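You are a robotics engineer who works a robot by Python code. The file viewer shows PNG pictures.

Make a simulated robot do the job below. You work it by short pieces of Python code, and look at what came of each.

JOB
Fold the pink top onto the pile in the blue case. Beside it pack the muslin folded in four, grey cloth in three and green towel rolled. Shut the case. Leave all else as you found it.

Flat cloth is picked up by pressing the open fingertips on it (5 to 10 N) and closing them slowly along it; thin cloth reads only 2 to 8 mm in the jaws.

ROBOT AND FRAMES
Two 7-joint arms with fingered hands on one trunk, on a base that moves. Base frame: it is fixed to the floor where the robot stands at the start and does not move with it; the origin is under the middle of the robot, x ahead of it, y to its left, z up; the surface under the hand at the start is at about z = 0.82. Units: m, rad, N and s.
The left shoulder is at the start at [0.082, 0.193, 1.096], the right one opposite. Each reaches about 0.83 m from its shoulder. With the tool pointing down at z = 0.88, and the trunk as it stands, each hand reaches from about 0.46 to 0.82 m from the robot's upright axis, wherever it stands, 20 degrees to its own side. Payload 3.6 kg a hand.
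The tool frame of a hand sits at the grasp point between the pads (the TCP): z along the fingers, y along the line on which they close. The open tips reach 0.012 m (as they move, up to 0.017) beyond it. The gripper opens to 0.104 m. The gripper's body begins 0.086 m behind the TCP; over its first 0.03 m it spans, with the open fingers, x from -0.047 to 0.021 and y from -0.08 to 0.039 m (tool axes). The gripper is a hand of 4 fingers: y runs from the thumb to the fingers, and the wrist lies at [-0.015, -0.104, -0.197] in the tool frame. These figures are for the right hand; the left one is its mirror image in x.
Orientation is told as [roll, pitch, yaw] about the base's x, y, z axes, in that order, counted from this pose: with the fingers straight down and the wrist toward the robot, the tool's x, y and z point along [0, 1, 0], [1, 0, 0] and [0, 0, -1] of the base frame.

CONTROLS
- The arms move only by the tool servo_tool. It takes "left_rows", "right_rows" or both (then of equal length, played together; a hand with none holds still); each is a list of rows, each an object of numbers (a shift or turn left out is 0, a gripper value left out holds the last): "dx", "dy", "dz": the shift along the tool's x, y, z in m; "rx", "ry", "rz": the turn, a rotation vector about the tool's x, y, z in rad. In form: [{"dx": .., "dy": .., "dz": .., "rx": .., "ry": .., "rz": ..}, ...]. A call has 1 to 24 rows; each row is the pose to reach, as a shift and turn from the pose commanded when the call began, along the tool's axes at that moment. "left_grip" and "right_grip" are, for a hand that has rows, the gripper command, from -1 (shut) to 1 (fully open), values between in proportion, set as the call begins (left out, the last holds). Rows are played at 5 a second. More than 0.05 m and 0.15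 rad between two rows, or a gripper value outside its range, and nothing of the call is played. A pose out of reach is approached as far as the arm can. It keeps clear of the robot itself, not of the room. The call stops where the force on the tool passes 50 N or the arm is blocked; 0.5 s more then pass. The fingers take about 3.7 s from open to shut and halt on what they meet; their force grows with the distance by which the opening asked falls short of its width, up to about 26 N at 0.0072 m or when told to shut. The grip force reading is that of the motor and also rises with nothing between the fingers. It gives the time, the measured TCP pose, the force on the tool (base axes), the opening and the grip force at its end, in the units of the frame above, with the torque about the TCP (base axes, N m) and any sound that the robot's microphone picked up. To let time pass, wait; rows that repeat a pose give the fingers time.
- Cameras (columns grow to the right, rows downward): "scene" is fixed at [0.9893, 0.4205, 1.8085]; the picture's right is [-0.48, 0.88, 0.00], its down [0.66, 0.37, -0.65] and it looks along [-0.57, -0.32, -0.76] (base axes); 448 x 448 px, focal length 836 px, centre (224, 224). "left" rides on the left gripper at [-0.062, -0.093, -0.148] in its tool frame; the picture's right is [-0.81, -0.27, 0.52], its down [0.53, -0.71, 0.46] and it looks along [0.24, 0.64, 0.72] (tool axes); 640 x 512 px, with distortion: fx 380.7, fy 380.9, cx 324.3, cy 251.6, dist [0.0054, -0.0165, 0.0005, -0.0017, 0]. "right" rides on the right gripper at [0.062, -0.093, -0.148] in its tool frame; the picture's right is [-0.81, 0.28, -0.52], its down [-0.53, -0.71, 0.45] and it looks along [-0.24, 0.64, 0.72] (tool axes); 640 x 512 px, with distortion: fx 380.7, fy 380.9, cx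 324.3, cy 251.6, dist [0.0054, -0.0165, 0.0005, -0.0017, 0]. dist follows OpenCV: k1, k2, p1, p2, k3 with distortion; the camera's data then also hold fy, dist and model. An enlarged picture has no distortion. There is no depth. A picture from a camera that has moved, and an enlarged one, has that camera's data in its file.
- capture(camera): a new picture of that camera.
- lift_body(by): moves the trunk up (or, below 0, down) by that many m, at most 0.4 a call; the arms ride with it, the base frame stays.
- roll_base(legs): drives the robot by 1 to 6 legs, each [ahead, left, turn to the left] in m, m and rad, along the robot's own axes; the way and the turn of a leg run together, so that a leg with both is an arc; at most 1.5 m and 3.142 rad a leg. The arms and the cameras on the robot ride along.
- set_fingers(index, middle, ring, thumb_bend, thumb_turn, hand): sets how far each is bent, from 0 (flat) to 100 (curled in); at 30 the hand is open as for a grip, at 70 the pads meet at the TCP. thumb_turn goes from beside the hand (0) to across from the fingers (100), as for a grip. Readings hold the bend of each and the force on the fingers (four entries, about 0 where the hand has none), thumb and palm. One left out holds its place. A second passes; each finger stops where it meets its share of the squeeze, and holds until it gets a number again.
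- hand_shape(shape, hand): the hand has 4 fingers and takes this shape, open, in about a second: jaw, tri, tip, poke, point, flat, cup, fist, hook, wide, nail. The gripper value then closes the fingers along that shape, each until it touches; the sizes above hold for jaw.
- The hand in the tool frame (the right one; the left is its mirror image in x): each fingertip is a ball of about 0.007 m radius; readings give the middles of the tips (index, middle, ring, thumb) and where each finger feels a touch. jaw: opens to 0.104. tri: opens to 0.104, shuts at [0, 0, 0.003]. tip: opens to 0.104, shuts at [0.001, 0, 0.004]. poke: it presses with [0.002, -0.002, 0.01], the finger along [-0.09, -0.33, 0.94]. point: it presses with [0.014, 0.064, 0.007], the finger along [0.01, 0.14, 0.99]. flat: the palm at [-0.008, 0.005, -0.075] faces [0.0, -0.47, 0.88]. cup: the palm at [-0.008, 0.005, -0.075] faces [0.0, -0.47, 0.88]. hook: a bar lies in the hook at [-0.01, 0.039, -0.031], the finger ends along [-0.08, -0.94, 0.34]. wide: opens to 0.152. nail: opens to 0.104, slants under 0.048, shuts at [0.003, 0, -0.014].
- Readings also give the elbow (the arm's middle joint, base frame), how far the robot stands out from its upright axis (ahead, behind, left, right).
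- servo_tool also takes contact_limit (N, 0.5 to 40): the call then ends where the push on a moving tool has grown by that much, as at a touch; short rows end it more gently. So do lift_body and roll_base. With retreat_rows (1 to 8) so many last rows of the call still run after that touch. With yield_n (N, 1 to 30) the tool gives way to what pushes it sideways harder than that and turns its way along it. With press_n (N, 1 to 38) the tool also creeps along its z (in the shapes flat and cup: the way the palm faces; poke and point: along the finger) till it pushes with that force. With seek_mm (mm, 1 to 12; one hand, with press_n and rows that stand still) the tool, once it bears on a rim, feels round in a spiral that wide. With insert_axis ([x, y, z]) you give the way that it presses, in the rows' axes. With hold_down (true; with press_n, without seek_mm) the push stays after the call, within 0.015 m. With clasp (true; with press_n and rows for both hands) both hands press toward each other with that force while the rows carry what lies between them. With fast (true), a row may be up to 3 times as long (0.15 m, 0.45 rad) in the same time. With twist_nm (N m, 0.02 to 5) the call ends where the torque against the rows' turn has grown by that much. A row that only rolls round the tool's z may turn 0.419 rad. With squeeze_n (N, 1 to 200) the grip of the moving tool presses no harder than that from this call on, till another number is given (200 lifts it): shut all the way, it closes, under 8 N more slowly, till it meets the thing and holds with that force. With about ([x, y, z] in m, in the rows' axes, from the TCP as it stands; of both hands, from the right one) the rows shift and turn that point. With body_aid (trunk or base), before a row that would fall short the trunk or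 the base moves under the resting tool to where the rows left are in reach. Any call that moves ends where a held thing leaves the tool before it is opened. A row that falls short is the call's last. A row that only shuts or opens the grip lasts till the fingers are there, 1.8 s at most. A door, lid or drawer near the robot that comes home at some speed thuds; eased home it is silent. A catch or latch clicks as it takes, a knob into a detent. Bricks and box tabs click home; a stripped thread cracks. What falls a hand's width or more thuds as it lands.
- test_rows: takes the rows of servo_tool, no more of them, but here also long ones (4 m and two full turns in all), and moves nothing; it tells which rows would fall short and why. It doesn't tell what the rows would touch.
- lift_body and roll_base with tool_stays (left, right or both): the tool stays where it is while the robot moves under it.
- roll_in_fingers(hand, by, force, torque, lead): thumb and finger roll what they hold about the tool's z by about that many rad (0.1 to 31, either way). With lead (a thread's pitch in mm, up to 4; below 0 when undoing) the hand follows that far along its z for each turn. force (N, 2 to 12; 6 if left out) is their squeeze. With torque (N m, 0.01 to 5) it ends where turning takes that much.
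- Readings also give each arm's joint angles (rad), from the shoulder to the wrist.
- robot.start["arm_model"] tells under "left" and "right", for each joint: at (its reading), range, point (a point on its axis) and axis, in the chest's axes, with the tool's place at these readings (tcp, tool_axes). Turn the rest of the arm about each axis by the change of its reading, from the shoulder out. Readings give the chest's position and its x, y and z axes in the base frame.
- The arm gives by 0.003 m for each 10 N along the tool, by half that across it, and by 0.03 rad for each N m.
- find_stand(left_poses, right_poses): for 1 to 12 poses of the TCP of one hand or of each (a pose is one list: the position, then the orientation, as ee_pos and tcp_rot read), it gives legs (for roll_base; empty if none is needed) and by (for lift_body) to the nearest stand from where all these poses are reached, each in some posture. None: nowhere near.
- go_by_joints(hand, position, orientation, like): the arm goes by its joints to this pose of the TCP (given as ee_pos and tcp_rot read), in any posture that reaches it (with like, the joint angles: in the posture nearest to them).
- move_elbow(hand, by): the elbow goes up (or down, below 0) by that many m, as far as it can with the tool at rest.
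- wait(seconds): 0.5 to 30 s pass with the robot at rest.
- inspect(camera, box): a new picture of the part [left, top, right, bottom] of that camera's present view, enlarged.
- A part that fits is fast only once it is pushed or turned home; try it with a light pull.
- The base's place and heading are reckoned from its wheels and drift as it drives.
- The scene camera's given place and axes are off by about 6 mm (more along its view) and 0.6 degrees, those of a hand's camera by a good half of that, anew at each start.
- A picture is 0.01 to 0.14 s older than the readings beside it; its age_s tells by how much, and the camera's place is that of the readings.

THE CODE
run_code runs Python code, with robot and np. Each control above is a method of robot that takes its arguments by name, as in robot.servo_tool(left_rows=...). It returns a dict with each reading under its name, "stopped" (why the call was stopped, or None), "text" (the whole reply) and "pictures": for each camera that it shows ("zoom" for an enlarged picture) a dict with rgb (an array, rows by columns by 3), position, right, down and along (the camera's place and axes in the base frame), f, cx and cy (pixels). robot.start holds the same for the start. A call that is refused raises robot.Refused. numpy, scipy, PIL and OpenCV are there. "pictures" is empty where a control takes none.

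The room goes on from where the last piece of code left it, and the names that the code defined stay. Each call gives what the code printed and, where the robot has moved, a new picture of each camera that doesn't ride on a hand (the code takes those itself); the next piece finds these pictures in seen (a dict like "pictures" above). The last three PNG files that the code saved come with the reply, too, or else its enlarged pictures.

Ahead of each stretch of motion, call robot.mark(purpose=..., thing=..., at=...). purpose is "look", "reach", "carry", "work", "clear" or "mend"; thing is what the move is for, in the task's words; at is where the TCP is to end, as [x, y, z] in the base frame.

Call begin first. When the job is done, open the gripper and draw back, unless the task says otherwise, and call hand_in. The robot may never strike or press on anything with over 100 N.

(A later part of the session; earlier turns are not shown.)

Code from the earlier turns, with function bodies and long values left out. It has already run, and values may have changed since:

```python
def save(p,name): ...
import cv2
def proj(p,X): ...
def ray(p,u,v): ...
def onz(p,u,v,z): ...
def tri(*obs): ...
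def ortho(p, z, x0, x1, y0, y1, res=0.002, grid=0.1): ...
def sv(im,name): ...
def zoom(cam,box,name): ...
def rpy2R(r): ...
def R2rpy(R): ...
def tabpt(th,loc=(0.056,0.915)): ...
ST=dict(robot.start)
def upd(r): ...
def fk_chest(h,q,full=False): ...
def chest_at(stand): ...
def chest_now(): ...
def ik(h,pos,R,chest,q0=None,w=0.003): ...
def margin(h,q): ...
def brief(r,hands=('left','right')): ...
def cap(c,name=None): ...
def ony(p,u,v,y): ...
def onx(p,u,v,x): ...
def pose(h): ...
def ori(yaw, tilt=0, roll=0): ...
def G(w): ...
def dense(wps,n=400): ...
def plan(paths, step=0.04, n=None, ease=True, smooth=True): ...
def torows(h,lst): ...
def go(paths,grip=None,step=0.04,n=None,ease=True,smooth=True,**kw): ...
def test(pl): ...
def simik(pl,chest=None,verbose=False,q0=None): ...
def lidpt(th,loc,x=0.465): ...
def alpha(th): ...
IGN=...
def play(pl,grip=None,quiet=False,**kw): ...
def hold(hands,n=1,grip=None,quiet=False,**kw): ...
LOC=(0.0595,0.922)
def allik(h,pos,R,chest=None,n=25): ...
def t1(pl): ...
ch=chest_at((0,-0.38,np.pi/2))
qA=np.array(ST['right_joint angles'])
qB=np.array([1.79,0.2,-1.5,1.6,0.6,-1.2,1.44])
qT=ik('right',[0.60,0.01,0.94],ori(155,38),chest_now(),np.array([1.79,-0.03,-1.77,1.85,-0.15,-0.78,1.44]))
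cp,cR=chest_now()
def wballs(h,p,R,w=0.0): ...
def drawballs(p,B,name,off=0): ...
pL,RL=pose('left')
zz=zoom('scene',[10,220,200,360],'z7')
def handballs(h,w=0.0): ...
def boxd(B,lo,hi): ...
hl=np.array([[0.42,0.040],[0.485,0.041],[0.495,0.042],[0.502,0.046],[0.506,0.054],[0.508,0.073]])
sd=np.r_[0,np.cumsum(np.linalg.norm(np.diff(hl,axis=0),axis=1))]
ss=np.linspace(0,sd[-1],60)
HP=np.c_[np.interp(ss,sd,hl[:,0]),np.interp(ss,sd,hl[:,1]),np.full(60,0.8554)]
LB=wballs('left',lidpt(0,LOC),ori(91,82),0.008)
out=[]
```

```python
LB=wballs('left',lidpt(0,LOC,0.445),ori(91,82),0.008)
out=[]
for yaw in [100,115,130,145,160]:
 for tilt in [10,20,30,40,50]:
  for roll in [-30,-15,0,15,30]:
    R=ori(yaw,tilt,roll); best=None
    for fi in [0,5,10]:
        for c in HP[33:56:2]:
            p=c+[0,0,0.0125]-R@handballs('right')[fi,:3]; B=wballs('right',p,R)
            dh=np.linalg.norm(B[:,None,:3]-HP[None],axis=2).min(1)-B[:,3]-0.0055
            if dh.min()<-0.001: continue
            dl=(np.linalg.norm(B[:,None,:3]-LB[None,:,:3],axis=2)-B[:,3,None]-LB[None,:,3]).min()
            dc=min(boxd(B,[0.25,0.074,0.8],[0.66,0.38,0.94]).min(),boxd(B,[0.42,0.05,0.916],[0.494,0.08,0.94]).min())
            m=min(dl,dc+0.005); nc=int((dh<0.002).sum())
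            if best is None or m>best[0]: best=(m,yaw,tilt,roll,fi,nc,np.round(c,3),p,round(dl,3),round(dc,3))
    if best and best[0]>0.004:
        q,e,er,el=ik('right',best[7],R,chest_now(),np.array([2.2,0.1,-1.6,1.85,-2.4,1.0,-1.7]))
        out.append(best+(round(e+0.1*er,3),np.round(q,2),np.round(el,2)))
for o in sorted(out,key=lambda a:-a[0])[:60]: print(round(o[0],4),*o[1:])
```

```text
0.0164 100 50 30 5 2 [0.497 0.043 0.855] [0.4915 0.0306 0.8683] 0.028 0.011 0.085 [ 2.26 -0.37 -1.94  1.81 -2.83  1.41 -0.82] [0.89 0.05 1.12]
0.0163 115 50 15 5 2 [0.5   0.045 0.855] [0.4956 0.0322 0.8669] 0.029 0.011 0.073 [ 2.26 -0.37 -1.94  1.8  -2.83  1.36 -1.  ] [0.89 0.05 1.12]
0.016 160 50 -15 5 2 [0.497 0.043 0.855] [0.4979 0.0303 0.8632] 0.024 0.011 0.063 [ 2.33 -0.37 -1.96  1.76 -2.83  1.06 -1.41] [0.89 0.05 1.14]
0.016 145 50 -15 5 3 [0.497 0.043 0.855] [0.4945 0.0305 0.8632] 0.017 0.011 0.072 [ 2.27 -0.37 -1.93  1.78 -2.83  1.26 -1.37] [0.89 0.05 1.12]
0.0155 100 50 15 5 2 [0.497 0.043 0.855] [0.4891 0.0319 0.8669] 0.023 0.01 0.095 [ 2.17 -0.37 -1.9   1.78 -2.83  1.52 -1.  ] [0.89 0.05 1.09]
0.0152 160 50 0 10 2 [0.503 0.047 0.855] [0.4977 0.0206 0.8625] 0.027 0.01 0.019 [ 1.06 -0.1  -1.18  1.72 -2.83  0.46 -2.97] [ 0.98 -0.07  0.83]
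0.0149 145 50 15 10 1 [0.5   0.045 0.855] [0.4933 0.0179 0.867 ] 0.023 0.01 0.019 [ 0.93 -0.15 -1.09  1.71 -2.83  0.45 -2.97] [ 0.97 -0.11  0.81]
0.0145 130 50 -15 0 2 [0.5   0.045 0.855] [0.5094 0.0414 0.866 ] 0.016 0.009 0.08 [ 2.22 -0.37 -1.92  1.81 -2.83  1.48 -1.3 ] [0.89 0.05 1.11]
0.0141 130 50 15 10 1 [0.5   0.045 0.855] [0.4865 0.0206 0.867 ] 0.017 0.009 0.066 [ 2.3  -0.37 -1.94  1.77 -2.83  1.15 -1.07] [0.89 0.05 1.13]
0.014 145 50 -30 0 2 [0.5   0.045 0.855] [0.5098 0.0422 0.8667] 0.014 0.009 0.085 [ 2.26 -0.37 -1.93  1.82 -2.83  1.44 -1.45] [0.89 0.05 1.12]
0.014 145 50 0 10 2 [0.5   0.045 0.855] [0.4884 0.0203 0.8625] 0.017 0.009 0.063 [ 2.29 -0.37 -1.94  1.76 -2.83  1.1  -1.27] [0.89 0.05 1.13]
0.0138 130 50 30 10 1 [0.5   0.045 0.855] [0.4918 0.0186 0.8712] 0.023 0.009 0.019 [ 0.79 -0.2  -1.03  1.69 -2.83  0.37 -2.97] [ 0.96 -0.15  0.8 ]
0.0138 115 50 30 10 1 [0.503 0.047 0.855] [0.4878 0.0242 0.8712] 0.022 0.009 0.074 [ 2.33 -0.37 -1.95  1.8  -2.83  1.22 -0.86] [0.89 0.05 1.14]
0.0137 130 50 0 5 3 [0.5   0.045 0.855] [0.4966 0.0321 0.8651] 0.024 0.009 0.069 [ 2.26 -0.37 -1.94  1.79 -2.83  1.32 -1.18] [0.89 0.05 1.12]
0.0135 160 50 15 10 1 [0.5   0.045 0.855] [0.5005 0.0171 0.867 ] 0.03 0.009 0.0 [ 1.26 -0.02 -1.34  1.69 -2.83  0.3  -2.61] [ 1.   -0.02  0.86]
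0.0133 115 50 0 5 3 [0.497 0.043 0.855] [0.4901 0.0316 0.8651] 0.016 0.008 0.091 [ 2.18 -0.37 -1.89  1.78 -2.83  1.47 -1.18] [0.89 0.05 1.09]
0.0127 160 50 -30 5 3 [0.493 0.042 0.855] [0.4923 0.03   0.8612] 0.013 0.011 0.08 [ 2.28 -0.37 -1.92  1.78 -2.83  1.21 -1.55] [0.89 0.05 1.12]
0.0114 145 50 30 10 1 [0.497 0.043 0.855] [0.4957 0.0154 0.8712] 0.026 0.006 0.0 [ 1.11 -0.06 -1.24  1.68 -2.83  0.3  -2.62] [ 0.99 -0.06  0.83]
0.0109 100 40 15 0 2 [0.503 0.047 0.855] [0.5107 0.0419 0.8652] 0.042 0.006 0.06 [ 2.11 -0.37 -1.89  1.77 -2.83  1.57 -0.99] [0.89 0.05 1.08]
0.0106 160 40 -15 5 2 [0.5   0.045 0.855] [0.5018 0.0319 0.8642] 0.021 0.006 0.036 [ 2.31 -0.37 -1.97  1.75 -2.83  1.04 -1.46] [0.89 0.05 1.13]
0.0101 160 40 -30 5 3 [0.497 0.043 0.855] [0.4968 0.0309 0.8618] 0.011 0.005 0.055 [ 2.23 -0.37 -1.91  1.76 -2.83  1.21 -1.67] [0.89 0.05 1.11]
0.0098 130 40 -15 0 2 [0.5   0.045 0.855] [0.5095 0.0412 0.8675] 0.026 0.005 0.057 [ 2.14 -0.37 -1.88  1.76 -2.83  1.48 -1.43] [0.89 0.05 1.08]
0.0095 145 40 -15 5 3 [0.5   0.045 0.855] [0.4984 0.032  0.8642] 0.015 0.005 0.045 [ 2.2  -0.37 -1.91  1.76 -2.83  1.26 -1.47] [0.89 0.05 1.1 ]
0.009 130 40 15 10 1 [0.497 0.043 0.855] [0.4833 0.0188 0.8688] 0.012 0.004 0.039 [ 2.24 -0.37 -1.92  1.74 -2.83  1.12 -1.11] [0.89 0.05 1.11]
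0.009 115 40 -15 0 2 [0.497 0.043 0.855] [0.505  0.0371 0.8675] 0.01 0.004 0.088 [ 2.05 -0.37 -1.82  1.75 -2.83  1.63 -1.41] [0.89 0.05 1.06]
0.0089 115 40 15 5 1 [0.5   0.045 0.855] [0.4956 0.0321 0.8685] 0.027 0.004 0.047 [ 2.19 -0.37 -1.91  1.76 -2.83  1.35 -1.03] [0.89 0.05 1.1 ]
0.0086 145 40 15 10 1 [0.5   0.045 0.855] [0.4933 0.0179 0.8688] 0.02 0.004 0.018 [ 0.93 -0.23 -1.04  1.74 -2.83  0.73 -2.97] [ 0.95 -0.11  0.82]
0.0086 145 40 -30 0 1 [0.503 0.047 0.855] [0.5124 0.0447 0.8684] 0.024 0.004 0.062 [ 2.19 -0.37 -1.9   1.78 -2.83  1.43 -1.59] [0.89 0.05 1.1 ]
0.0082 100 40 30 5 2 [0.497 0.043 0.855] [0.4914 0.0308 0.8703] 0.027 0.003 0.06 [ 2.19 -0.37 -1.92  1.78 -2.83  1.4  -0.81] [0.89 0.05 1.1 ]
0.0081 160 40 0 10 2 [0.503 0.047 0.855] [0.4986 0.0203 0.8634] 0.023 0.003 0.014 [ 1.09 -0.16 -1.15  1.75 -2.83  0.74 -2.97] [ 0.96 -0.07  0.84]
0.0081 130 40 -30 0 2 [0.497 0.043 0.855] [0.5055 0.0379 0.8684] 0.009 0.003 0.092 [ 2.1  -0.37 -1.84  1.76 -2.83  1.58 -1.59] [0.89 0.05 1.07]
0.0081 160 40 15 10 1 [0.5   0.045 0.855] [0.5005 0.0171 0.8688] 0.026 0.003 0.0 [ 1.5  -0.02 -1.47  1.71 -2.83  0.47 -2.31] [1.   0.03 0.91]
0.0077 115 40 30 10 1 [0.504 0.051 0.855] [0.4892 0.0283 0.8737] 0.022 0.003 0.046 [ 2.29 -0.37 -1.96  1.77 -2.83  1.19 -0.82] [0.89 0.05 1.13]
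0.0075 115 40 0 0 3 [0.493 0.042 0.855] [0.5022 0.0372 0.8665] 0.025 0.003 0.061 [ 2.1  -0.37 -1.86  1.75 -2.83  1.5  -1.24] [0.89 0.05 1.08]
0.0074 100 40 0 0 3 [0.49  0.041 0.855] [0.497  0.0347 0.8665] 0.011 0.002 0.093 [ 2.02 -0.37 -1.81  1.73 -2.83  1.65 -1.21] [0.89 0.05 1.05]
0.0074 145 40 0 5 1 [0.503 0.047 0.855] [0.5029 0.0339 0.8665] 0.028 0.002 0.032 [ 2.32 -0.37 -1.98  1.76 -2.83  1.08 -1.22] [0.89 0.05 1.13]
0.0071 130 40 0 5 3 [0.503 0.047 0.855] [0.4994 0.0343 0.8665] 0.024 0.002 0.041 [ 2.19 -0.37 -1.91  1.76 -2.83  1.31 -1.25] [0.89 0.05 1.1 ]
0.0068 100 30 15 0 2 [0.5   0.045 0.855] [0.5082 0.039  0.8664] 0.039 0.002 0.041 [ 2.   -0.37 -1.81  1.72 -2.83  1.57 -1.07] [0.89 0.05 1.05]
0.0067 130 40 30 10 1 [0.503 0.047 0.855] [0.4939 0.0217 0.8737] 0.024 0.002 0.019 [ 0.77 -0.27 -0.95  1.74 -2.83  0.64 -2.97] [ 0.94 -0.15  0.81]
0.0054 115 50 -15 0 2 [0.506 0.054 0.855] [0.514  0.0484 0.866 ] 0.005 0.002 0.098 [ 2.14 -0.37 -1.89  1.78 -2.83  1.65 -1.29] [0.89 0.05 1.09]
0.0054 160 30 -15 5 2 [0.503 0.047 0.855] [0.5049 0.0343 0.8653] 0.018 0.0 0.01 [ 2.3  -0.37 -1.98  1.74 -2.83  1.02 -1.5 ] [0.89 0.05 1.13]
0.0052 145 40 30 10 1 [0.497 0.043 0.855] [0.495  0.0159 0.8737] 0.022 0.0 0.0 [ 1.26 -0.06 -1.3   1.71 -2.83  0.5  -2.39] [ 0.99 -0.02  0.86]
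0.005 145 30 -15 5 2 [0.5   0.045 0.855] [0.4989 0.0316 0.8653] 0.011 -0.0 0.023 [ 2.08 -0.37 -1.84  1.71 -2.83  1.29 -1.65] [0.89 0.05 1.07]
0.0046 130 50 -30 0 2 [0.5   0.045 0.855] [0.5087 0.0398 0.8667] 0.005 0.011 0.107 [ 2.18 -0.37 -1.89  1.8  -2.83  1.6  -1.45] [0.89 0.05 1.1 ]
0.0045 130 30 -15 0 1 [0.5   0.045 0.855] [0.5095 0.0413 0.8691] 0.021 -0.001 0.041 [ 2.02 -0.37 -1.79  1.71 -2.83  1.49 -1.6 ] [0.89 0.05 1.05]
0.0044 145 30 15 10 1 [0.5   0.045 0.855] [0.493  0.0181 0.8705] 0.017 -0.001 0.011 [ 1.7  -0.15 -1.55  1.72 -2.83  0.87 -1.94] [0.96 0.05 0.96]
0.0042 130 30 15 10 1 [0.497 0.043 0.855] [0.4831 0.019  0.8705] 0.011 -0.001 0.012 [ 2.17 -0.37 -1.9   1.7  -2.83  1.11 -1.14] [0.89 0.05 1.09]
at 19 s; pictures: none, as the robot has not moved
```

```python
robot.mark(purpose='mend',thing='set the blue case back down',at=[0.465,0.0595,0.922])
r=go({'left':[(lidpt(0,LOC),ori(91,82))]},n=5)
print(r['left_fingertips'])
LB=np.vstack([wballs('left',lidpt(t,LOC),ori(91,82),0.008) for t in [0,2,4,6]])
out=[]
for yaw in [145,152,160,168]:
 for tilt in [50,55,60]:
  for roll in [-15,-7,0,7,15]:
    R=ori(yaw,tilt,roll); best=None
    for fi in [5,10]:
        for c in HP[33:56]:
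            p=c+[0,0,0.0125]-R@handballs('right')[fi,:3]; B=wballs('right',p,R)
            dh=np.linalg.norm(B[:,None,:3]-HP[None],axis=2).min(1)-B[:,3]-0.0055
            if dh.min()<-0.001: continue
            dl=(np.linalg.norm(B[:,None,:3]-LB[None,:,:3],axis=2)-B[:,3,None]-LB[None,:,3]).min()
            dc=min(boxd(B,[0.25,0.074,0.8],[0.66,0.38,0.94]).min(),boxd(B,[0.42,0.05,0.916],[0.494,0.08,0.94]).min())
            m=min(dl,dc+0.005); nc=np.where(dh<0.002)[0]
            if best is None or m>best[0]: best=(m,yaw,tilt,roll,fi,nc,np.round(c,3),p,round(dl,3),round(dc,3),round((B[:,2]-B[:,3]).min(),3))
    if best and best[0]>0.007: out.append(best)
for o in sorted(out,key=lambda a:-a[0])[:30]: print(round(o[0],4),*o[1:])
cap('left','left');
```

```text
extra: {'left_touch': [[-0.0048, 0.0094, 0.0026], [0.0111, 0.0091, 0.0033], None, [0.0001, 0.0009, 0.0025]]}
t=20.7 stop=None
 left pos=[0.465  0.0571 0.9243] rot=[  0.7 -82.2  90.4] F=[-0.4, -1.9, -5.6] w=0.0106 gf=14.7 ff=[5.3, 1.7, 0.3, 0.0, 12.3, 0.0]
[[-0.0053, 0.014, 0.0026], [0.0112, 0.0143, 0.0017], [0.0276, 0.0146, -0.0014], [0.0002, -0.0035, 0.0012]]
0.0172 168 60 0 10 [ 5 10] [0.504 0.051 0.855] [0.5022 0.0237 0.8618] 0.017 0.012 0.83
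0.017 168 60 7 10 [10] [0.502 0.046 0.855] [0.5025 0.0184 0.8635] 0.017 0.012 0.83
0.0159 168 55 0 10 [ 5 10] [0.504 0.051 0.855] [0.5027 0.0236 0.8622] 0.016 0.012 0.847
0.0157 160 60 7 10 [ 5 10] [0.504 0.051 0.855] [0.5012 0.0235 0.8635] 0.016 0.011 0.83
0.0156 160 60 15 10 [10] [0.502 0.046 0.855] [0.5019 0.0181 0.8653] 0.016 0.011 0.828
0.0154 168 55 7 10 [10] [0.502 0.046 0.855] [0.5028 0.0183 0.8641] 0.015 0.012 0.849
0.0151 168 60 -15 5 [ 5 15] [0.499 0.044 0.855] [0.5004 0.0317 0.8623] 0.015 0.01 0.823
0.015 145 60 0 5 [ 5 15] [0.502 0.046 0.855] [0.5012 0.0329 0.8638] 0.016 0.01 0.832
0.0149 152 60 -7 5 [ 5 15] [0.502 0.046 0.855] [0.5016 0.0331 0.8632] 0.016 0.01 0.83
0.0149 168 60 -7 5 [ 5 15] [0.497 0.043 0.855] [0.5002 0.0307 0.8632] 0.015 0.01 0.83
0.0149 160 60 -15 5 [ 0  5 15] [0.502 0.046 0.855] [0.5019 0.0334 0.8623] 0.015 0.01 0.823
0.0148 160 60 -7 5 [ 5 15] [0.499 0.044 0.855] [0.5001 0.0313 0.8632] 0.015 0.01 0.83
0.0148 145 60 7 5 [ 5 10 15] [0.499 0.044 0.855] [0.4992 0.0308 0.8645] 0.015 0.01 0.831
0.0147 168 50 0 10 [ 5 10] [0.504 0.051 0.855] [0.5032 0.0235 0.8625] 0.015 0.011 0.847
0.0146 152 60 0 5 [ 5 15] [0.499 0.044 0.855] [0.4995 0.031  0.8638] 0.015 0.01 0.832
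0.0143 168 55 -15 5 [ 5 15] [0.5   0.045 0.855] [0.5025 0.0325 0.8627] 0.014 0.009 0.838
0.0143 152 60 7 10 [ 5 10] [0.506 0.054 0.855] [0.4991 0.0276 0.8635] 0.014 0.01 0.83
0.0142 160 55 7 10 [ 5 10] [0.504 0.051 0.855] [0.5016 0.0234 0.8641] 0.014 0.01 0.849
0.0142 160 55 -7 5 [ 5 15] [0.5   0.045 0.855] [0.5021 0.0321 0.8637] 0.015 0.009 0.846
0.0142 145 55 0 5 [ 5 15] [0.502 0.046 0.855] [0.5015 0.0327 0.8645] 0.014 0.01 0.849
0.0141 160 55 15 10 [10] [0.502 0.046 0.855] [0.502  0.0181 0.8662] 0.014 0.009 0.848
0.0141 152 55 0 5 [ 5 15] [0.5   0.045 0.855] [0.5015 0.0318 0.8645] 0.015 0.009 0.849
0.014 152 60 15 10 [10] [0.504 0.049 0.855] [0.4998 0.0217 0.8653] 0.014 0.01 0.828
0.014 168 55 -7 5 [ 5 15] [0.497 0.043 0.855] [0.5006 0.0307 0.8637] 0.014 0.01 0.846
0.0139 168 50 7 10 [10] [0.503 0.047 0.855] [0.504  0.0198 0.8647] 0.015 0.009 0.85
0.0139 160 60 0 5 [ 5 15] [0.497 0.043 0.855] [0.4997 0.0304 0.8638] 0.015 0.009 0.832
0.0132 145 60 15 10 [ 5 10] [0.505 0.053 0.855] [0.4981 0.0257 0.8653] 0.013 0.009 0.828
0.0132 160 50 -7 5 [ 5 15] [0.502 0.046 0.855] [0.504  0.0329 0.8642] 0.014 0.008 0.849
0.0132 152 55 -7 5 [ 0  5 15] [0.503 0.047 0.855] [0.5028 0.0345 0.8637] 0.014 0.008 0.846
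0.0131 152 55 7 10 [ 5 10] [0.506 0.054 0.855] [0.4994 0.0274 0.8641] 0.013 0.008 0.849
at 21 s; pictures: scene, left.png
```

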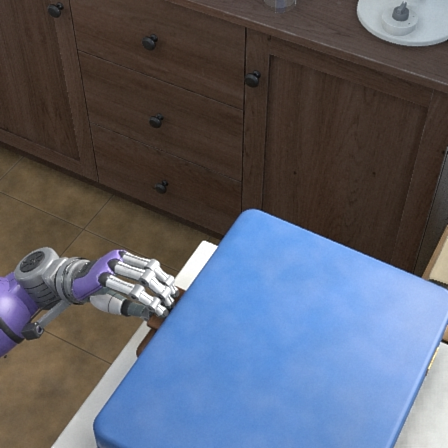

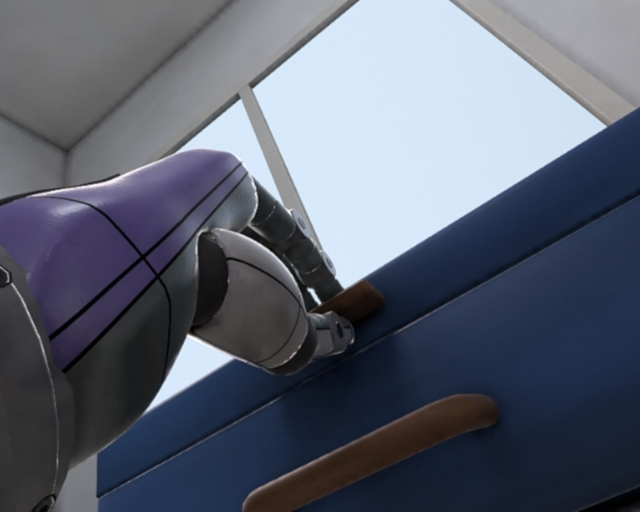

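```python
p,R=pose('left')
r=go({'left':[(p+[0,-0.001,-0.007],R)]},n=2)
robot.mark(purpose='reach',thing='the handle of the blue case',at=[0.502,0.03,0.865])
Rr=ori(156,52,0)
qT=ik('right',[0.60,-0.005,0.93],ori(156,48),chest_now(),np.array([1.79,-0.03,-1.77,1.85,-0.15,-0.78,1.44]));print(qT)
try:
    r=upd(robot.go_by_joints(hand='right',position=[0.60,-0.005,0.93],orientation=[float(x) for x in R2rpy(ori(156,48))],like=[float(x) for x in qT[0]]))
    print(r['text'])
except robot.Refused as e: print('refused',e)
cap('left','left'); cap('right','right');
```

```text
extra: {'left_touch': [[-0.0051, 0.0106, 0.0028], [0.011, 0.0096, 0.0038], [0.0283, 0.0086, 0.0], [-0.0012, 0.0008, 0.0006]]}
t=21.5 stop=None
 left pos=[0.4649 0.0553 0.9179] rot=[  0.9 -82.3  90.2] F=[0.0, -2.5, -3.9] w=0.0106 gf=15.6 ff=[5.9, 2.1, 0.4, 0.1, 12.1, 0.0]
(array([ 1.757 ,  0.1583, -1.7325,  2.2744, -0.2865, -1.0569,  1.4252]), np.float64(2.305438689640225e-05), np.float64(0.00011027137172052402), array([1.0528, 0.068 , 0.9727]))
t: 25.4
left_ee_pos: [0.465, 0.0553, 0.9177]
left_tcp_rot: [0.014, -1.435, 1.574]
left_force: [0.5, -2.3, -4.5]
left_ft_torque: [0.18, 0.07, 0.01]
left_gripper_width: 0.0106
left_gripper_force: 15.1
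left_shape: jaw
left_bend: [66.0, 65.0, 65.0, 71.0, 100.0]
left_finger forces: [5.9, 2.1, 0.4, 0.0, 12.3, 0.1]
left_fingertips: [[-0.0053, 0.014, 0.0026], [0.0112, 0.0143, 0.0017], [0.0276, 0.0146, -0.0014], [-0.0008, -0.0038, 0.0013]]
left_touch: [[-0.005, 0.01, 0.0034], [0.0108, 0.0103, 0.0025], [0.029, 0.0094, -0.001], [-0.0005, 0.0007, 0.0006]]
left_joint angles: [0.319, -0.15, 0.958, 2.122, 2.133, -0.918, -1.6]
left_elbow: [0.694, -0.307, 0.789]
right_ee_pos: [0.5997, -0.0052, 0.93]
right_tcp_rot: [0.0, -0.841, 2.725]
right_force: [0.0, -0.2, 0.7]
right_ft_torque: [-0.03, -0.07, -0.02]
right_gripper_width: 0.1038
right_gripper_force: 0.0
right_shape: jaw
right_bend: [30.0, 30.0, 30.0, 30.0, 97.0]
right_finger forces: [0.0, 0.1, 0.0, 0.0, 0.0, 0.1]
right_fingertips: [[0.0062, 0.0586, 0.0036], [-0.0108, 0.0592, 0.0037], [-0.0284, 0.0587, 0.0002], [0.0002, -0.0597, 0.0019]]
right_joint angles: [1.738, 0.162, -1.721, 2.274, -0.29, -1.047, 1.407]
right_elbow: [1.054, 0.066, 0.967]
trunk travel left (down, up): [-0.327, 0.209]
robot x, y, heading: [0.8669, -0.3183, 1.639]
stands out: [0.44, 0.28, 0.44, 0.28]
chest position: [0.8603, -0.25, 1.1058]
chest axes: [[-0.0564, 0.8375, -0.5436], [-0.9977, -0.0673, -0.0001], [-0.0367, 0.5423, 0.8394]]
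at 25 s; pictures: scene, left.png, right.png
```

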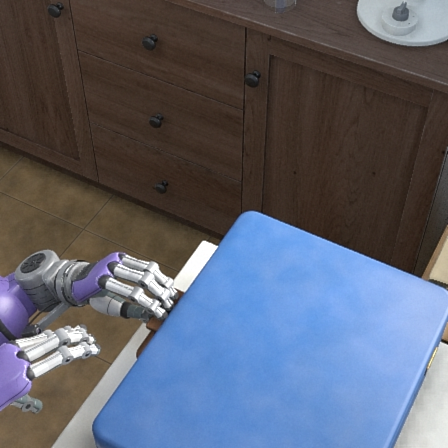

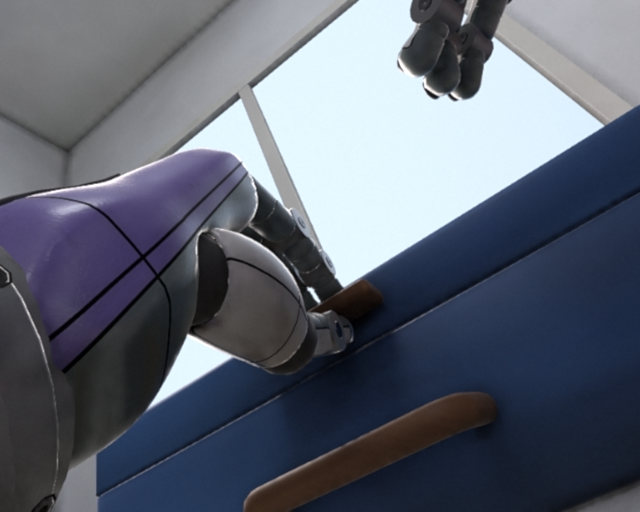

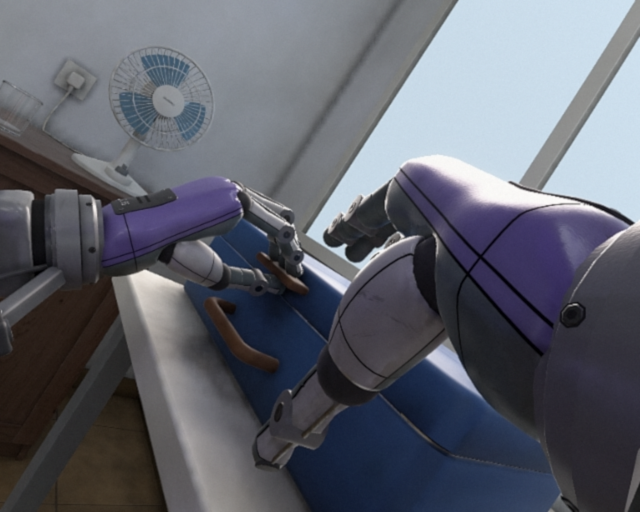

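```python
a=zoom('right',[170,230,330,390],'z1'); b=zoom('left',[330,330,530,490],'z2')
def drawpts(p,pts,name,col=(255,0,0)):
    im=np.asarray(p['rgb']).astype(np.uint8).copy()
    for uv in proj(p,np.asarray(pts)):
        if np.isfinite(uv).all(): cv2.circle(im,(int(round(uv[0])),int(round(uv[1]))),2,col,-1)
    sv(im,name)
drawpts(a,HP[::3]+[0,-0.005,0],'a.png'); drawpts(b,HP[::3]+[0,-0.005,0],'b.png')
```

```text
at 25 s; pictures: z2.png, a.png, b.png
```

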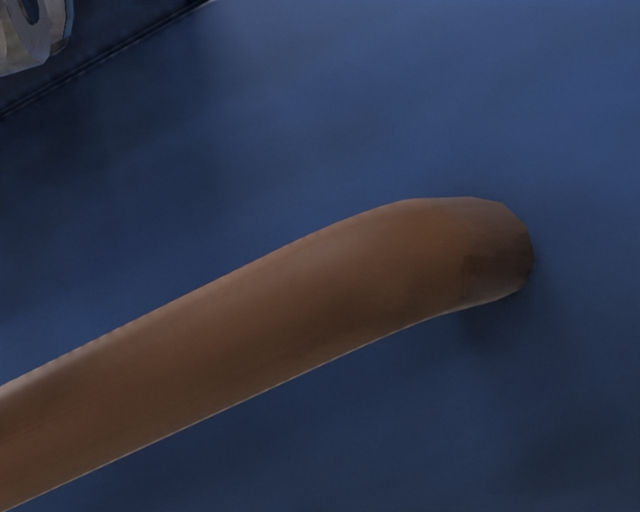

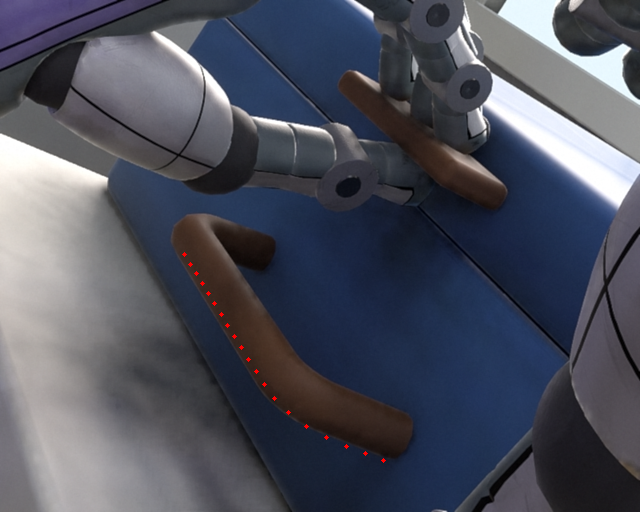

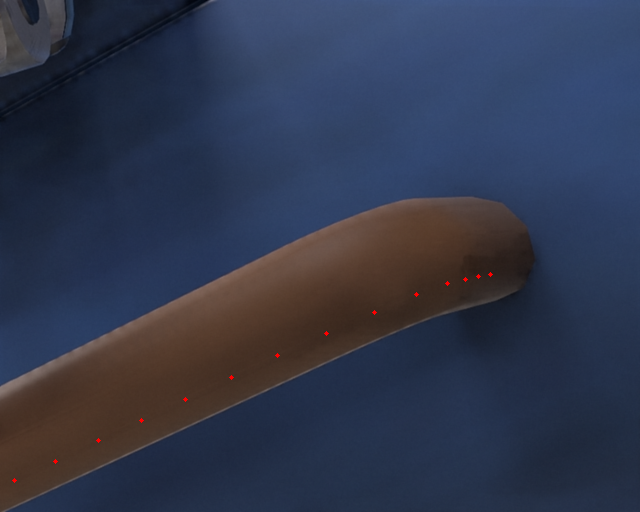

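```python
r=go({'right':[([0.55,0.012,0.90],ori(156,51)),([0.503,0.028,0.884],Rr)]},grip={'right':-1},n=18)
r=go({'right':[([0.502,0.028,0.860],Rr)]},n=6,ease=False,contact_limit=6)
print(r['right_fingertips']); brief(r,['left'])
cap('left','left'); zoom('right',[170,200,400,400],'z1');
```

```text
extra: {'left_touch': [[-0.0066, 0.0096, 0.0033], [0.0112, 0.0103, 0.0025], [0.028, 0.0085, 0.0005], [0.0002, 0.0006, 0.0008]]}
t=29.5 stop=None
 right pos=[0.5035 0.0279 0.883 ] rot=[  0.1 -51.5 156. ] F=[0.4, 0.2, 0.3] w=0.0000 gf=2.8 ff=[0.1, 0.1, 0.0, 0.0, 0.0, 0.1]
  extra: {'left_touch': [[-0.006, 0.0099, 0.0026], [0.0109, 0.0104, 0.0027], [0.0268, 0.0094, 0.0001], [-0.0005, 0.0008, 0.0009]], 'right_touch': [None, [-0.0149, -0.0004, 0.012], None, None], 'stopped in row 5 (right hand)': "the force on the tool changed by as much as was asked; the commanded pose now lies on the row's line, as far along as the tool got"}
t=31.1 stop=stopped in row 5 (right hand): the force on the tool changed by as much as was asked; the commanded pose now lies on the row's line, as far along as the tool got
 right pos=[0.5028 0.0284 0.8732] rot=[ -0.5 -52.3 156.3] F=[0.1, -0.8, 3.4] w=0.0000 gf=2.7 ff=[0.0, 3.0, 0.1, 0.0, 0.0, 0.0]
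[[0.0066, -0.0005, 0.0029], [-0.0112, 0.0021, 0.0026], [-0.0278, 0.0001, 0.0001], [-0.0023, -0.0085, 0.0027]]
t=31.1 stop=stopped in row 5 (right hand): the force on the tool changed by as much as was asked; the commanded pose now lies on the row's line, as far along as the tool got
 left pos=[0.4646 0.0552 0.9177] rot=[  0.4 -82.2  90.7] F=[-1.0, -0.2, -4.7] w=0.0110 gf=14.9 ff=[6.5, 2.1, 0.4, 0.0, 12.9, 0.0]
at 31 s; pictures: scene, left.png, z1.png
```

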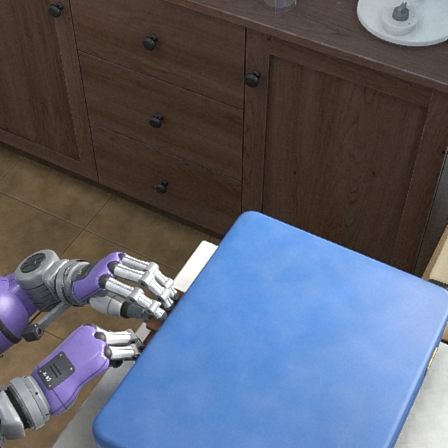

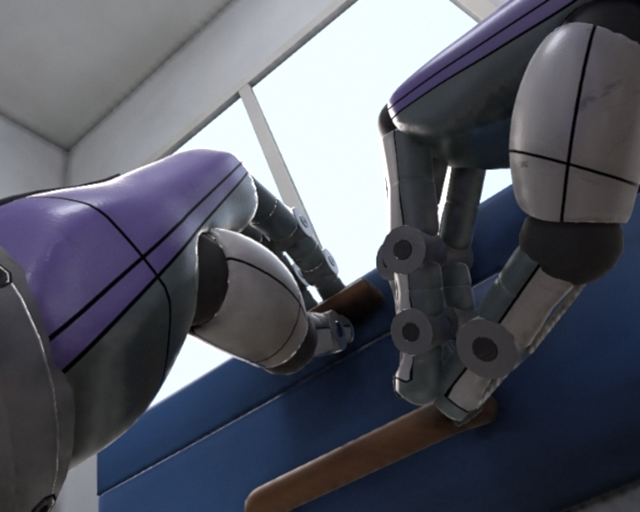

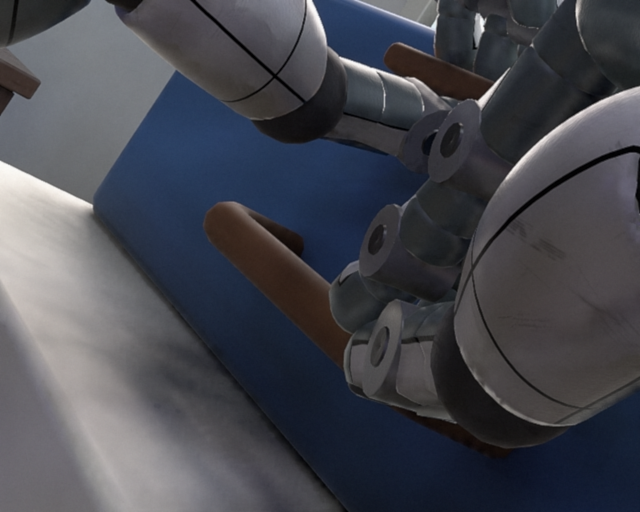

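```python
IGN|={'left_touch','right_touch'}
robot.mark(purpose='work',thing='hold the blue case down by its handle',at=[0.499,0.032,0.862])
p,R=pose('right')
r=go({'right':[(p+[-0.002,0.002,0.004],Rr),(p+[-0.004,0.004,0.002],Rr)]},n=2)
p,R=pose('right')
r=go({'right':[(p+[0,0,-0.02],Rr)]},n=6,ease=False,contact_limit=14)
print(r['right_fingertips'],r.get('right_touch')); brief(r,['left'])
cap('left','left'); 
```

```text
t=32.3 stop=None
 right pos=[0.4996 0.0315 0.8747] rot=[  0.1 -51.7 155.8] F=[4.6, -3.6, 2.0] w=0.0000 gf=4.7 ff=[0.0, 0.1, 0.0, 0.1, 8.5, 0.0]
  extra: {'stopped in row 5 (right hand)': "the force on the tool changed by as much as was asked; the commanded pose now lies on the row's line, as far along as the tool got"}
t=33.8 stop=stopped in row 5 (right hand): the force on the tool changed by as much as was asked; the commanded pose now lies on the row's line, as far along as the tool got
 right pos=[0.4998 0.0312 0.872 ] rot=[  0.  -52.4 155.9] F=[3.5, -2.0, 3.0] w=0.0000 gf=5.1 ff=[0.1, 3.3, 0.0, 0.0, 0.1, 0.0]
[[0.006, 0.0012, 0.0045], [-0.0115, 0.0031, 0.0044], [-0.026, -0.0009, 0.0004], [-0.0019, -0.0078, 0.0026]] [None, [-0.0109, 0.0006, 0.0097], None, None]
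t=33.8 stop=stopped in row 5 (right hand): the force on the tool changed by as much as was asked; the commanded pose now lies on the row's line, as far along as the tool got
 left pos=[0.4631 0.0565 0.9178] rot=[  0.4 -82.2  90.7] F=[-3.5, 1.7, -5.2] w=0.0110 gf=15.2 ff=[5.6, 1.6, 1.2, 0.0, 12.8, 0.0]
at 34 s; pictures: scene, left.png
```

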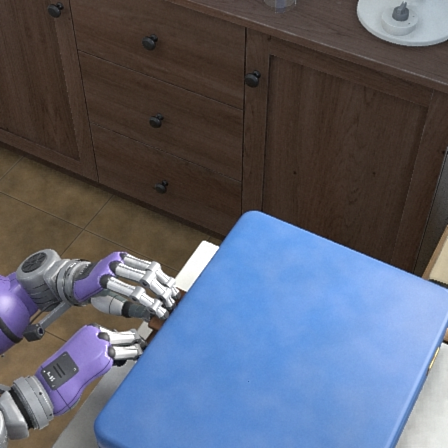

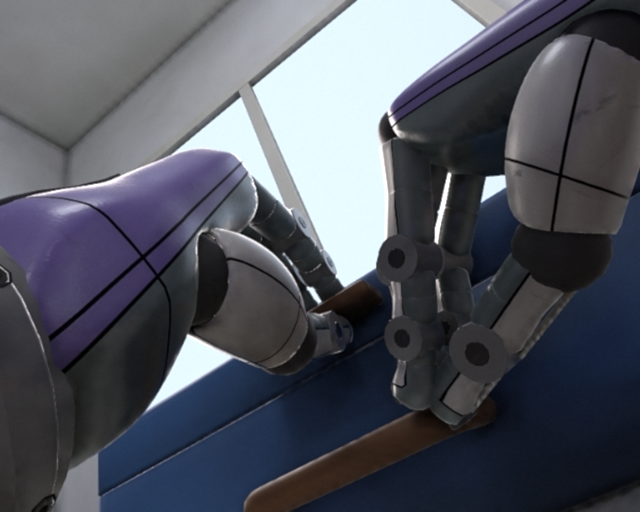

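```python
p,R=pose('right')
r=go({'right':[(p+[0.001,-0.001,-0.006],R)]},n=3)
print(r['right_fingertips'],r.get('right_touch')); brief(r,['left'])
robot.mark(purpose='work',thing='open the lid of the blue case',at=[0.463,0.06,0.94])
if r['right_force'][2]>6:
    p,R=pose('left')
    r=go({'left':[(p+[0.001,0.002,0.016],R)]},n=5,ease=False,squeeze_n=22)
    brief(r,['right'])
cap('left','left'); cap('right','right');
```

```text
t=34.8 stop=None
 right pos=[0.5003 0.0311 0.8705] rot=[  0.2 -52.5 155.8] F=[3.1, -1.4, 10.7] w=0.0000 gf=4.7 ff=[0.0, 9.3, 0.0, 0.1, 0.2, 0.0]
  !! right off by 0.005
[[0.006, 0.0012, 0.0045], [-0.0119, 0.0051, 0.0048], [-0.026, -0.0009, 0.0004], [-0.0026, -0.006, 0.0028]] [None, [-0.0097, 0.0033, 0.0123], None, None]
t=34.8 stop=None
 left pos=[0.4631 0.0565 0.9179] rot=[  0.5 -82.2  90.7] F=[-4.3, 2.2, -5.0] w=0.0108 gf=14.6 ff=[6.0, 1.4, 0.9, 0.0, 12.9, 0.0]
t=36.1 stop=None
 left pos=[0.4632 0.058  0.9349] rot=[  1.5 -82.3  89.8] F=[-4.8, 1.5, -1.7] w=0.0099 gf=22.3 ff=[10.8, 4.6, 2.2, 0.1, 18.5, 0.0]
t=36.1 stop=None
 right pos=[0.5004 0.0312 0.8702] rot=[  0.2 -52.5 155.8] F=[3.8, -1.0, 11.0] w=0.0000 gf=4.9 ff=[0.0, 9.8, 0.0, 0.0, 0.0, 0.1]
at 36 s; pictures: scene, left.png, right.png
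```

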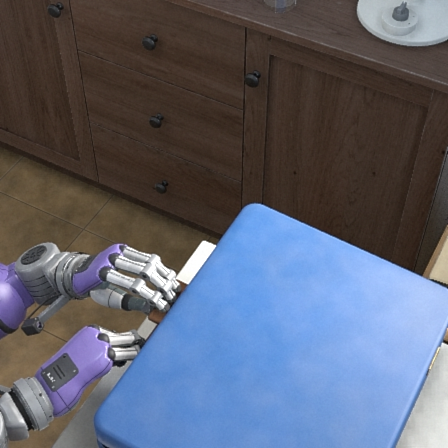

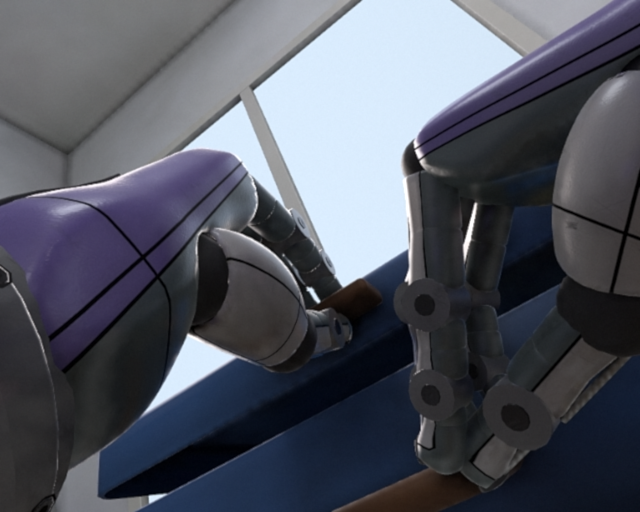

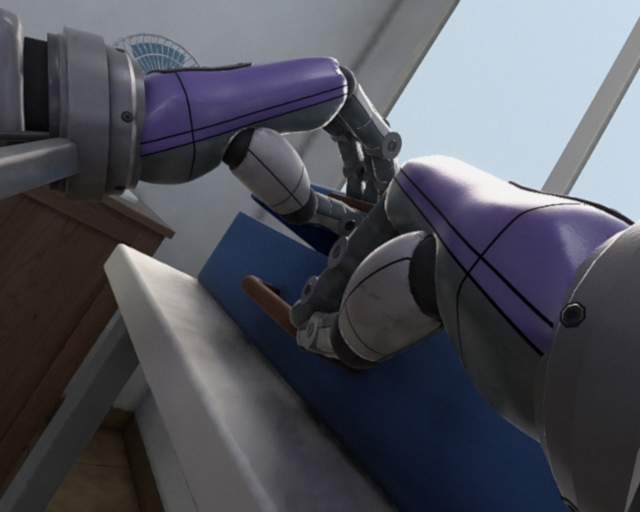

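```python
H=np.array([0.372,0.904]); GL=(0.0585,0.922)
def alpha(th): return np.interp(th,[0,10,45,80,105,120],[82,82,52,32,18,15])
def lidpose(th,x=0.461):
    R=ori(91,alpha(th)); return (lidpt(th,GL,x)-R@np.array([0,0.005,0.002]),R)
print(lidpose(3.2)[0],pose('left')[0])
ths=[5,9,15,22,30,38,46,54,62,69,75,80]
pR,RR=pose('right')
plL=[lidpose(t) for t in np.interp(np.linspace(0,1,20),np.linspace(0,1,len(ths)),ths)]
plR=plan({'right':[(pR+[0.012,-0.008,0.018],RR),([0.66,-0.02,0.95],ori(148,40)),([0.88,0.02,1.04],ori(115,12)),([1.06,0.02,1.08],ori(90,0))]},n=20)['right']
pl={'left':plL,'right':plR}
print(t1(pl)); simik(pl)
print(t1({'left':plL[::3]+[lidpose(t) for t in [85,90,95,100,105,110]]}))
```

```text
[0.461  0.0573 0.9348] [0.4632 0.058  0.9349]
['right hand would fall short: row 7, 8, 9, 10, 11, 12, 13, 14, 15, 16, 17, 18, 19, 20 (row 7: joint 4 at its end (1 is at the shoulder); short by 0.023 m and 0.052 rad; the last pose is in reach with the trunk moved by -0.05 m; with body_aid the robot looks for a place from which the rows are in reach)']
left max err 0.000 at 5/20 q end [ 0.08  2.22  0.68  1.38  1.79 -0.56  0.34] elbow [ 0.42 -0.15  1.26]
right max err 0.053 at 9/20 q end [ 2.33  1.19 -0.76  2.48  1.81 -1.98  1.33] elbow [ 1.32 -0.07  1.14]
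['left hand would fall short: row 11, 12, 13 (row 11: the arm is stretched; short by 0.017 m and 0.035 rad; no clear posture reaches the last pose from here; it does with the base 0.2 m ahead and 0.0 to the left; with body_aid the robot looks for a place from which the rows are in reach)']
at 36 s; pictures: scene
```

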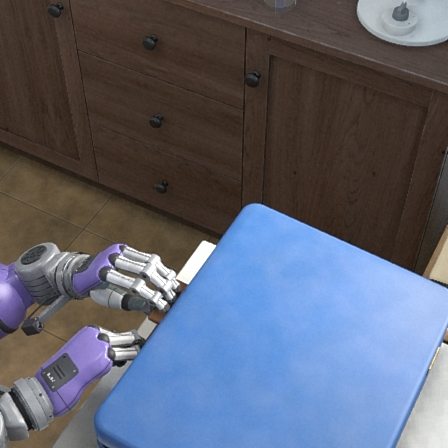

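```python
for wp in [[([0.64,0.0,0.94],ori(150,40)),([0.78,0.12,0.99],ori(130,15)),([0.95,0.19,1.04],ori(105,3)),([1.14,0.17,1.08],ori(90,0))],
           [([0.63,0.0,0.95],ori(150,35)),([0.76,0.14,1.0],ori(130,10)),([0.95,0.22,1.05],ori(105,0)),([1.16,0.17,1.08],ori(90,0))]]:
    plR=plan({'right':[(pR+[0.012,-0.008,0.018],RR)]+wp},n=22)['right']
    plL=[lidpose(t) for t in np.interp(np.linspace(0,1,22),np.linspace(0,1,len(ths)),ths)]
    pl={'left':plL,'right':plR}
    print(t1(pl)); simik(pl)
    print(min(boxd(wballs('right',p,R),[0.25,0.07,0.8],[0.655,0.38,0.905]).min() for p,R in plR), max(np.linalg.norm(a[0]-b[0]) for a,b in zip(plR[1:],plR[:-1])))
```

```text
['every row is in reach']
left max err 0.080 at 16/22 q end [ 0.25  2.54  0.11  1.38  2.75 -0.27 -0.24] elbow [ 0.49 -0.15  1.33]
right max err 0.003 at 6/22 q end [ 2.02  1.25 -0.75  2.08  1.38 -1.77  0.77] elbow [ 1.33 -0.08  1.1 ]
0.013367171996936496 0.03545759090535231
['every row is in reach']
left max err 0.080 at 16/22 q end [ 0.25  2.54  0.11  1.38  2.75 -0.27 -0.24] elbow [ 0.49 -0.15  1.33]
right max err 0.000 at 1/22 q end [ 1.98  1.29 -0.72  2.05  1.39 -1.75  0.71] elbow [ 1.34 -0.09  1.1 ]
0.013792683319487707 0.0377880428918735
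at 36 s; pictures: scene
```

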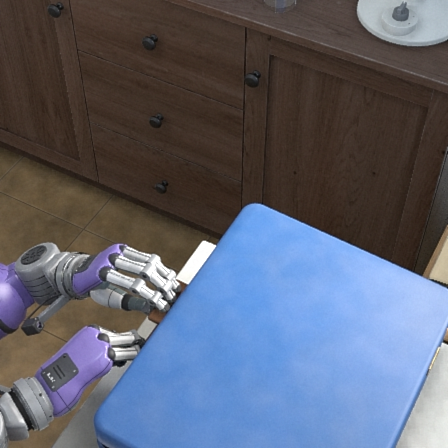

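```python
robot.mark(purpose='work',thing='open the lid of the blue case',at=[float(x) for x in lidpose(80)[0]])
r=play(pl,grip={'right':G(0.04)},squeeze_n=14)
print(r['left_joint angles'],r['left_elbow'],r['left_fingertips'],r.get('left_touch'),r['right_joint angles'])
cap('left','left'); cap('right','right');
```

```text
t=42.1 stop=None
 left pos=[0.4579 0.3274 1.2222] rot=[ -0.1 -32.7  91.2] F=[3.3, -2.3, 10.2] w=0.0110 gf=13.6 ff=[9.5, 5.4, 4.6, 0.0, 27.7, 0.0]
 right pos=[1.1574 0.172  1.0774] rot=[-0.3  0.5 90. ] F=[0.1, 0.1, 0.2] w=0.0400 gf=0.1 ff=[0.1, 0.0, 0.0, 0.0, 0.1, 0.0]
  !! left off by 0.008
  !! right off by 0.004
[2.054, 0.838, -0.492, 1.386, 0.934, -1.335, 0.154] [0.43, -0.041, 1.101] [[-0.0067, 0.0173, 0.0041], [0.0113, 0.0176, 0.0041], [0.0287, 0.0183, 0.0025], [-0.0014, -0.0001, 0.001]] [[-0.0069, 0.0124, 0.0021], [0.0111, 0.0133, 0.0014], [0.028, 0.0143, -0.0002], [-0.0019, 0.0015, 0.0055]] [1.995, 1.276, -0.74, 2.049, 1.381, -1.752, 0.716]
at 42 s; pictures: scene, left.png, right.png
```

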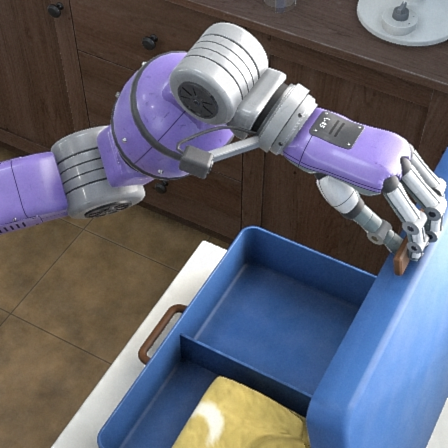

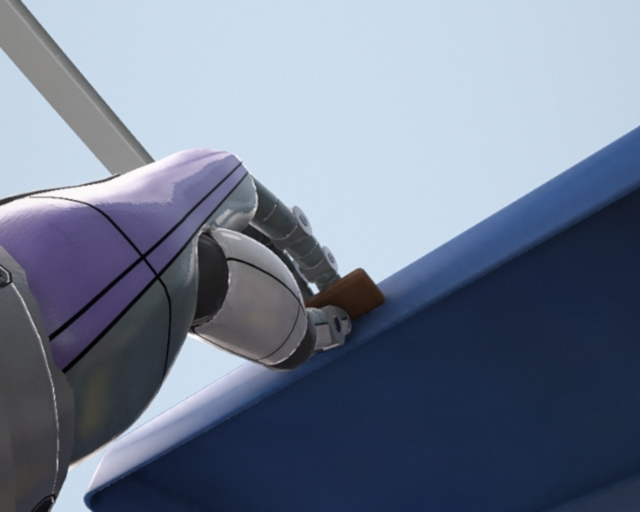

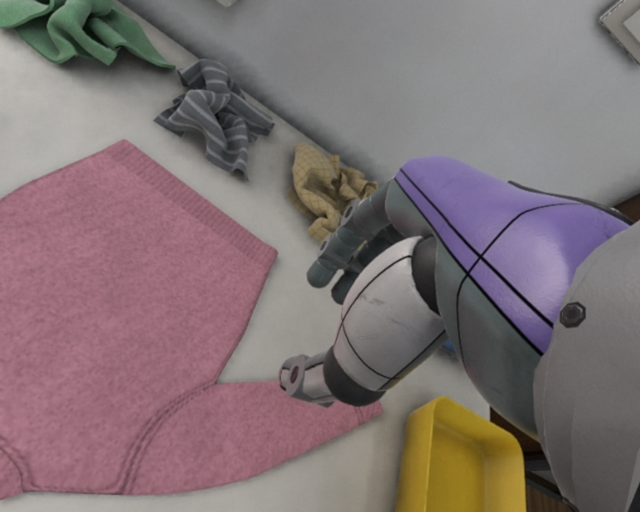

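```python
H=np.array([0.383,0.905])
def lidpose2(ph,al,rad=0.3225,x=0.4575):
    R=ori(91,al); return (np.array([x,H[0]-rad*np.cos(np.radians(ph)),H[1]+rad*np.sin(np.radians(ph))]),R)
# first row undoes the 7 mm by which the command lies under the measured pose
pl={'left':[(p+[0,0,0.006],R) for p,R in [lidpose2(ph,al) for ph,al in [(82,32),(86,31),(90,30),(93,29),(95,29)]]]}
print(t1(pl))
r=play(pl)
print(r['left_joint angles'],r['left_fingertips'],r.get('left_touch'),r['chest position'])
zoom('scene',[300,120,448,320],'z1');
```

```text
['every row is in reach']
t=43.5 stop=None
 left pos=[0.4565 0.4124 1.2246] rot=[ -0.5 -27.5  90.7] F=[2.2, -0.6, 2.3] w=0.0101 gf=14.6 ff=[13.0, 7.3, 6.7, 0.1, 38.0, 0.0]
  !! left off by 0.008
[2.337, 0.538, -0.585, 0.688, 0.864, -1.204, -0.141] [[-0.0072, 0.0177, 0.0041], [0.0117, 0.0183, 0.0036], [0.0282, 0.0201, 0.0021], [-0.0013, 0.0009, 0.0004]] [[-0.0069, 0.0173, -0.0005], [0.011, 0.0153, 0.0015], [0.0281, 0.0156, -0.0002], [-0.0019, 0.0026, 0.0063]] [0.8608, -0.2503, 1.1062]
at 44 s; pictures: scene, z1.png
```

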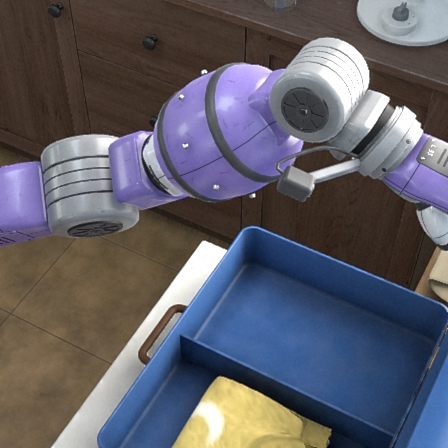

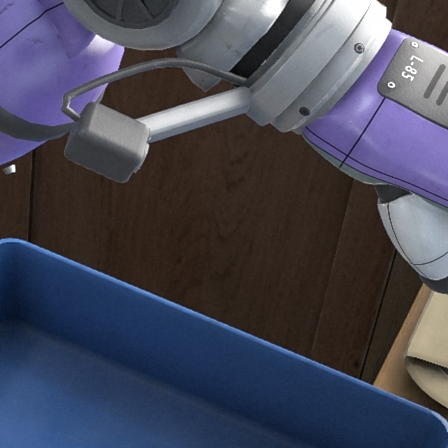

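```python
r=hold(['left'],2,grip=G(0.022))
print(r['left_fingertips'],r.get('left_touch'))
pl={'left':[lidpose2(ph,al,rad=0.322) for ph,al in [(96.5,30),(98,31.5),(99.5,33),(101,35),(102,36)]]}
print(t1(pl))
cap('left','left');
```

```text
extra: {'left_mean force': [1.18, 0.53, 4.27], 'right_mean force': [0.06, 0.32, 0.1]}
t=45.4 stop=None
 left pos=[0.4572 0.4106 1.233 ] rot=[ -0.5 -28.2  90.8] F=[-0.2, 1.7, 13.5] w=0.0288 gf=0.0 ff=[0.0, 0.1, 0.0, 0.0, 14.5, 0.0]
[[-0.0072, 0.0199, 0.0037], [0.0117, 0.0183, 0.0036], [0.0276, 0.0189, -0.0008], [0.0012, -0.0162, 0.001]] [None, None, None, [-0.0041, -0.0174, 0.009]]
['every row is in reach']
at 46 s; pictures: scene, left.png
```

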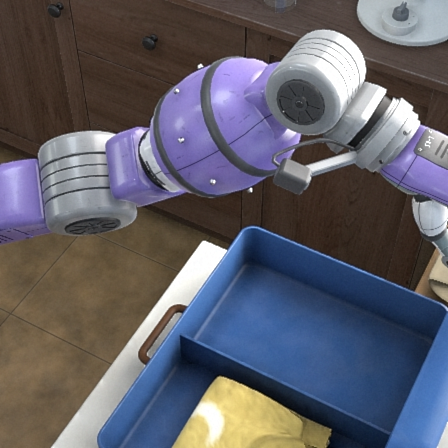

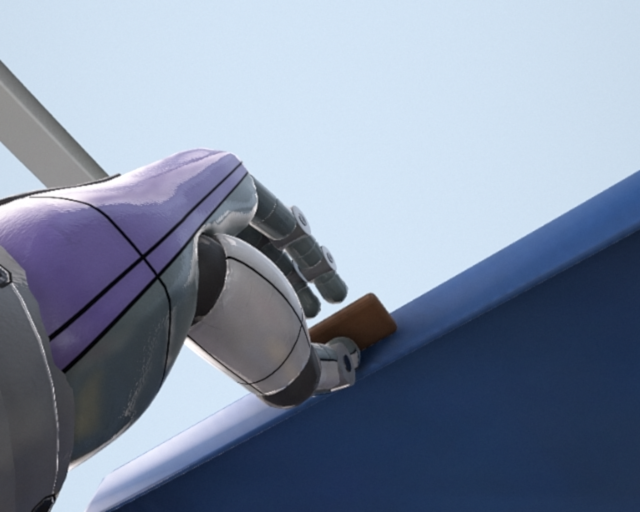

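```python
TH=np.array([0.0012,-0.0162,0.001])
def lidpose3(ph,al,rad=0.3215,x=0.456):
    p,R=lidpose2(ph,al,rad,x); return p-R@TH,R
pl={'left':[lidpose3(ph,al) for ph,al in [(94,29),(95.5,31),(97,33),(98.5,35),(100,38),(101.5,41),(103,44)]]}
print(t1(pl))
r=play(pl,contact_limit=5)
print(r['left_joint angles'],r['left_fingertips'],r.get('left_touch'))
cap('left','left');
```

```text
['every row is in reach']
t=48.3 stop=None
 left pos=[0.4563 0.4654 1.2324] rot=[  0.7 -44.6  90.9] F=[-2.1, -0.4, 18.7] w=0.0260 gf=0.1 ff=[0.1, 0.0, 0.0, 0.1, 18.4, 0.0]
[2.215, 0.511, -0.522, 0.698, 0.852, -0.824, -0.183] [[-0.0059, 0.0195, 0.0039], [0.0117, 0.0183, 0.0036], [0.0276, 0.0189, -0.0008], [0.0004, -0.0209, 0.0028]] [None, None, None, [-0.0032, -0.0281, 0.0052]]
at 48 s; pictures: scene, left.png
```

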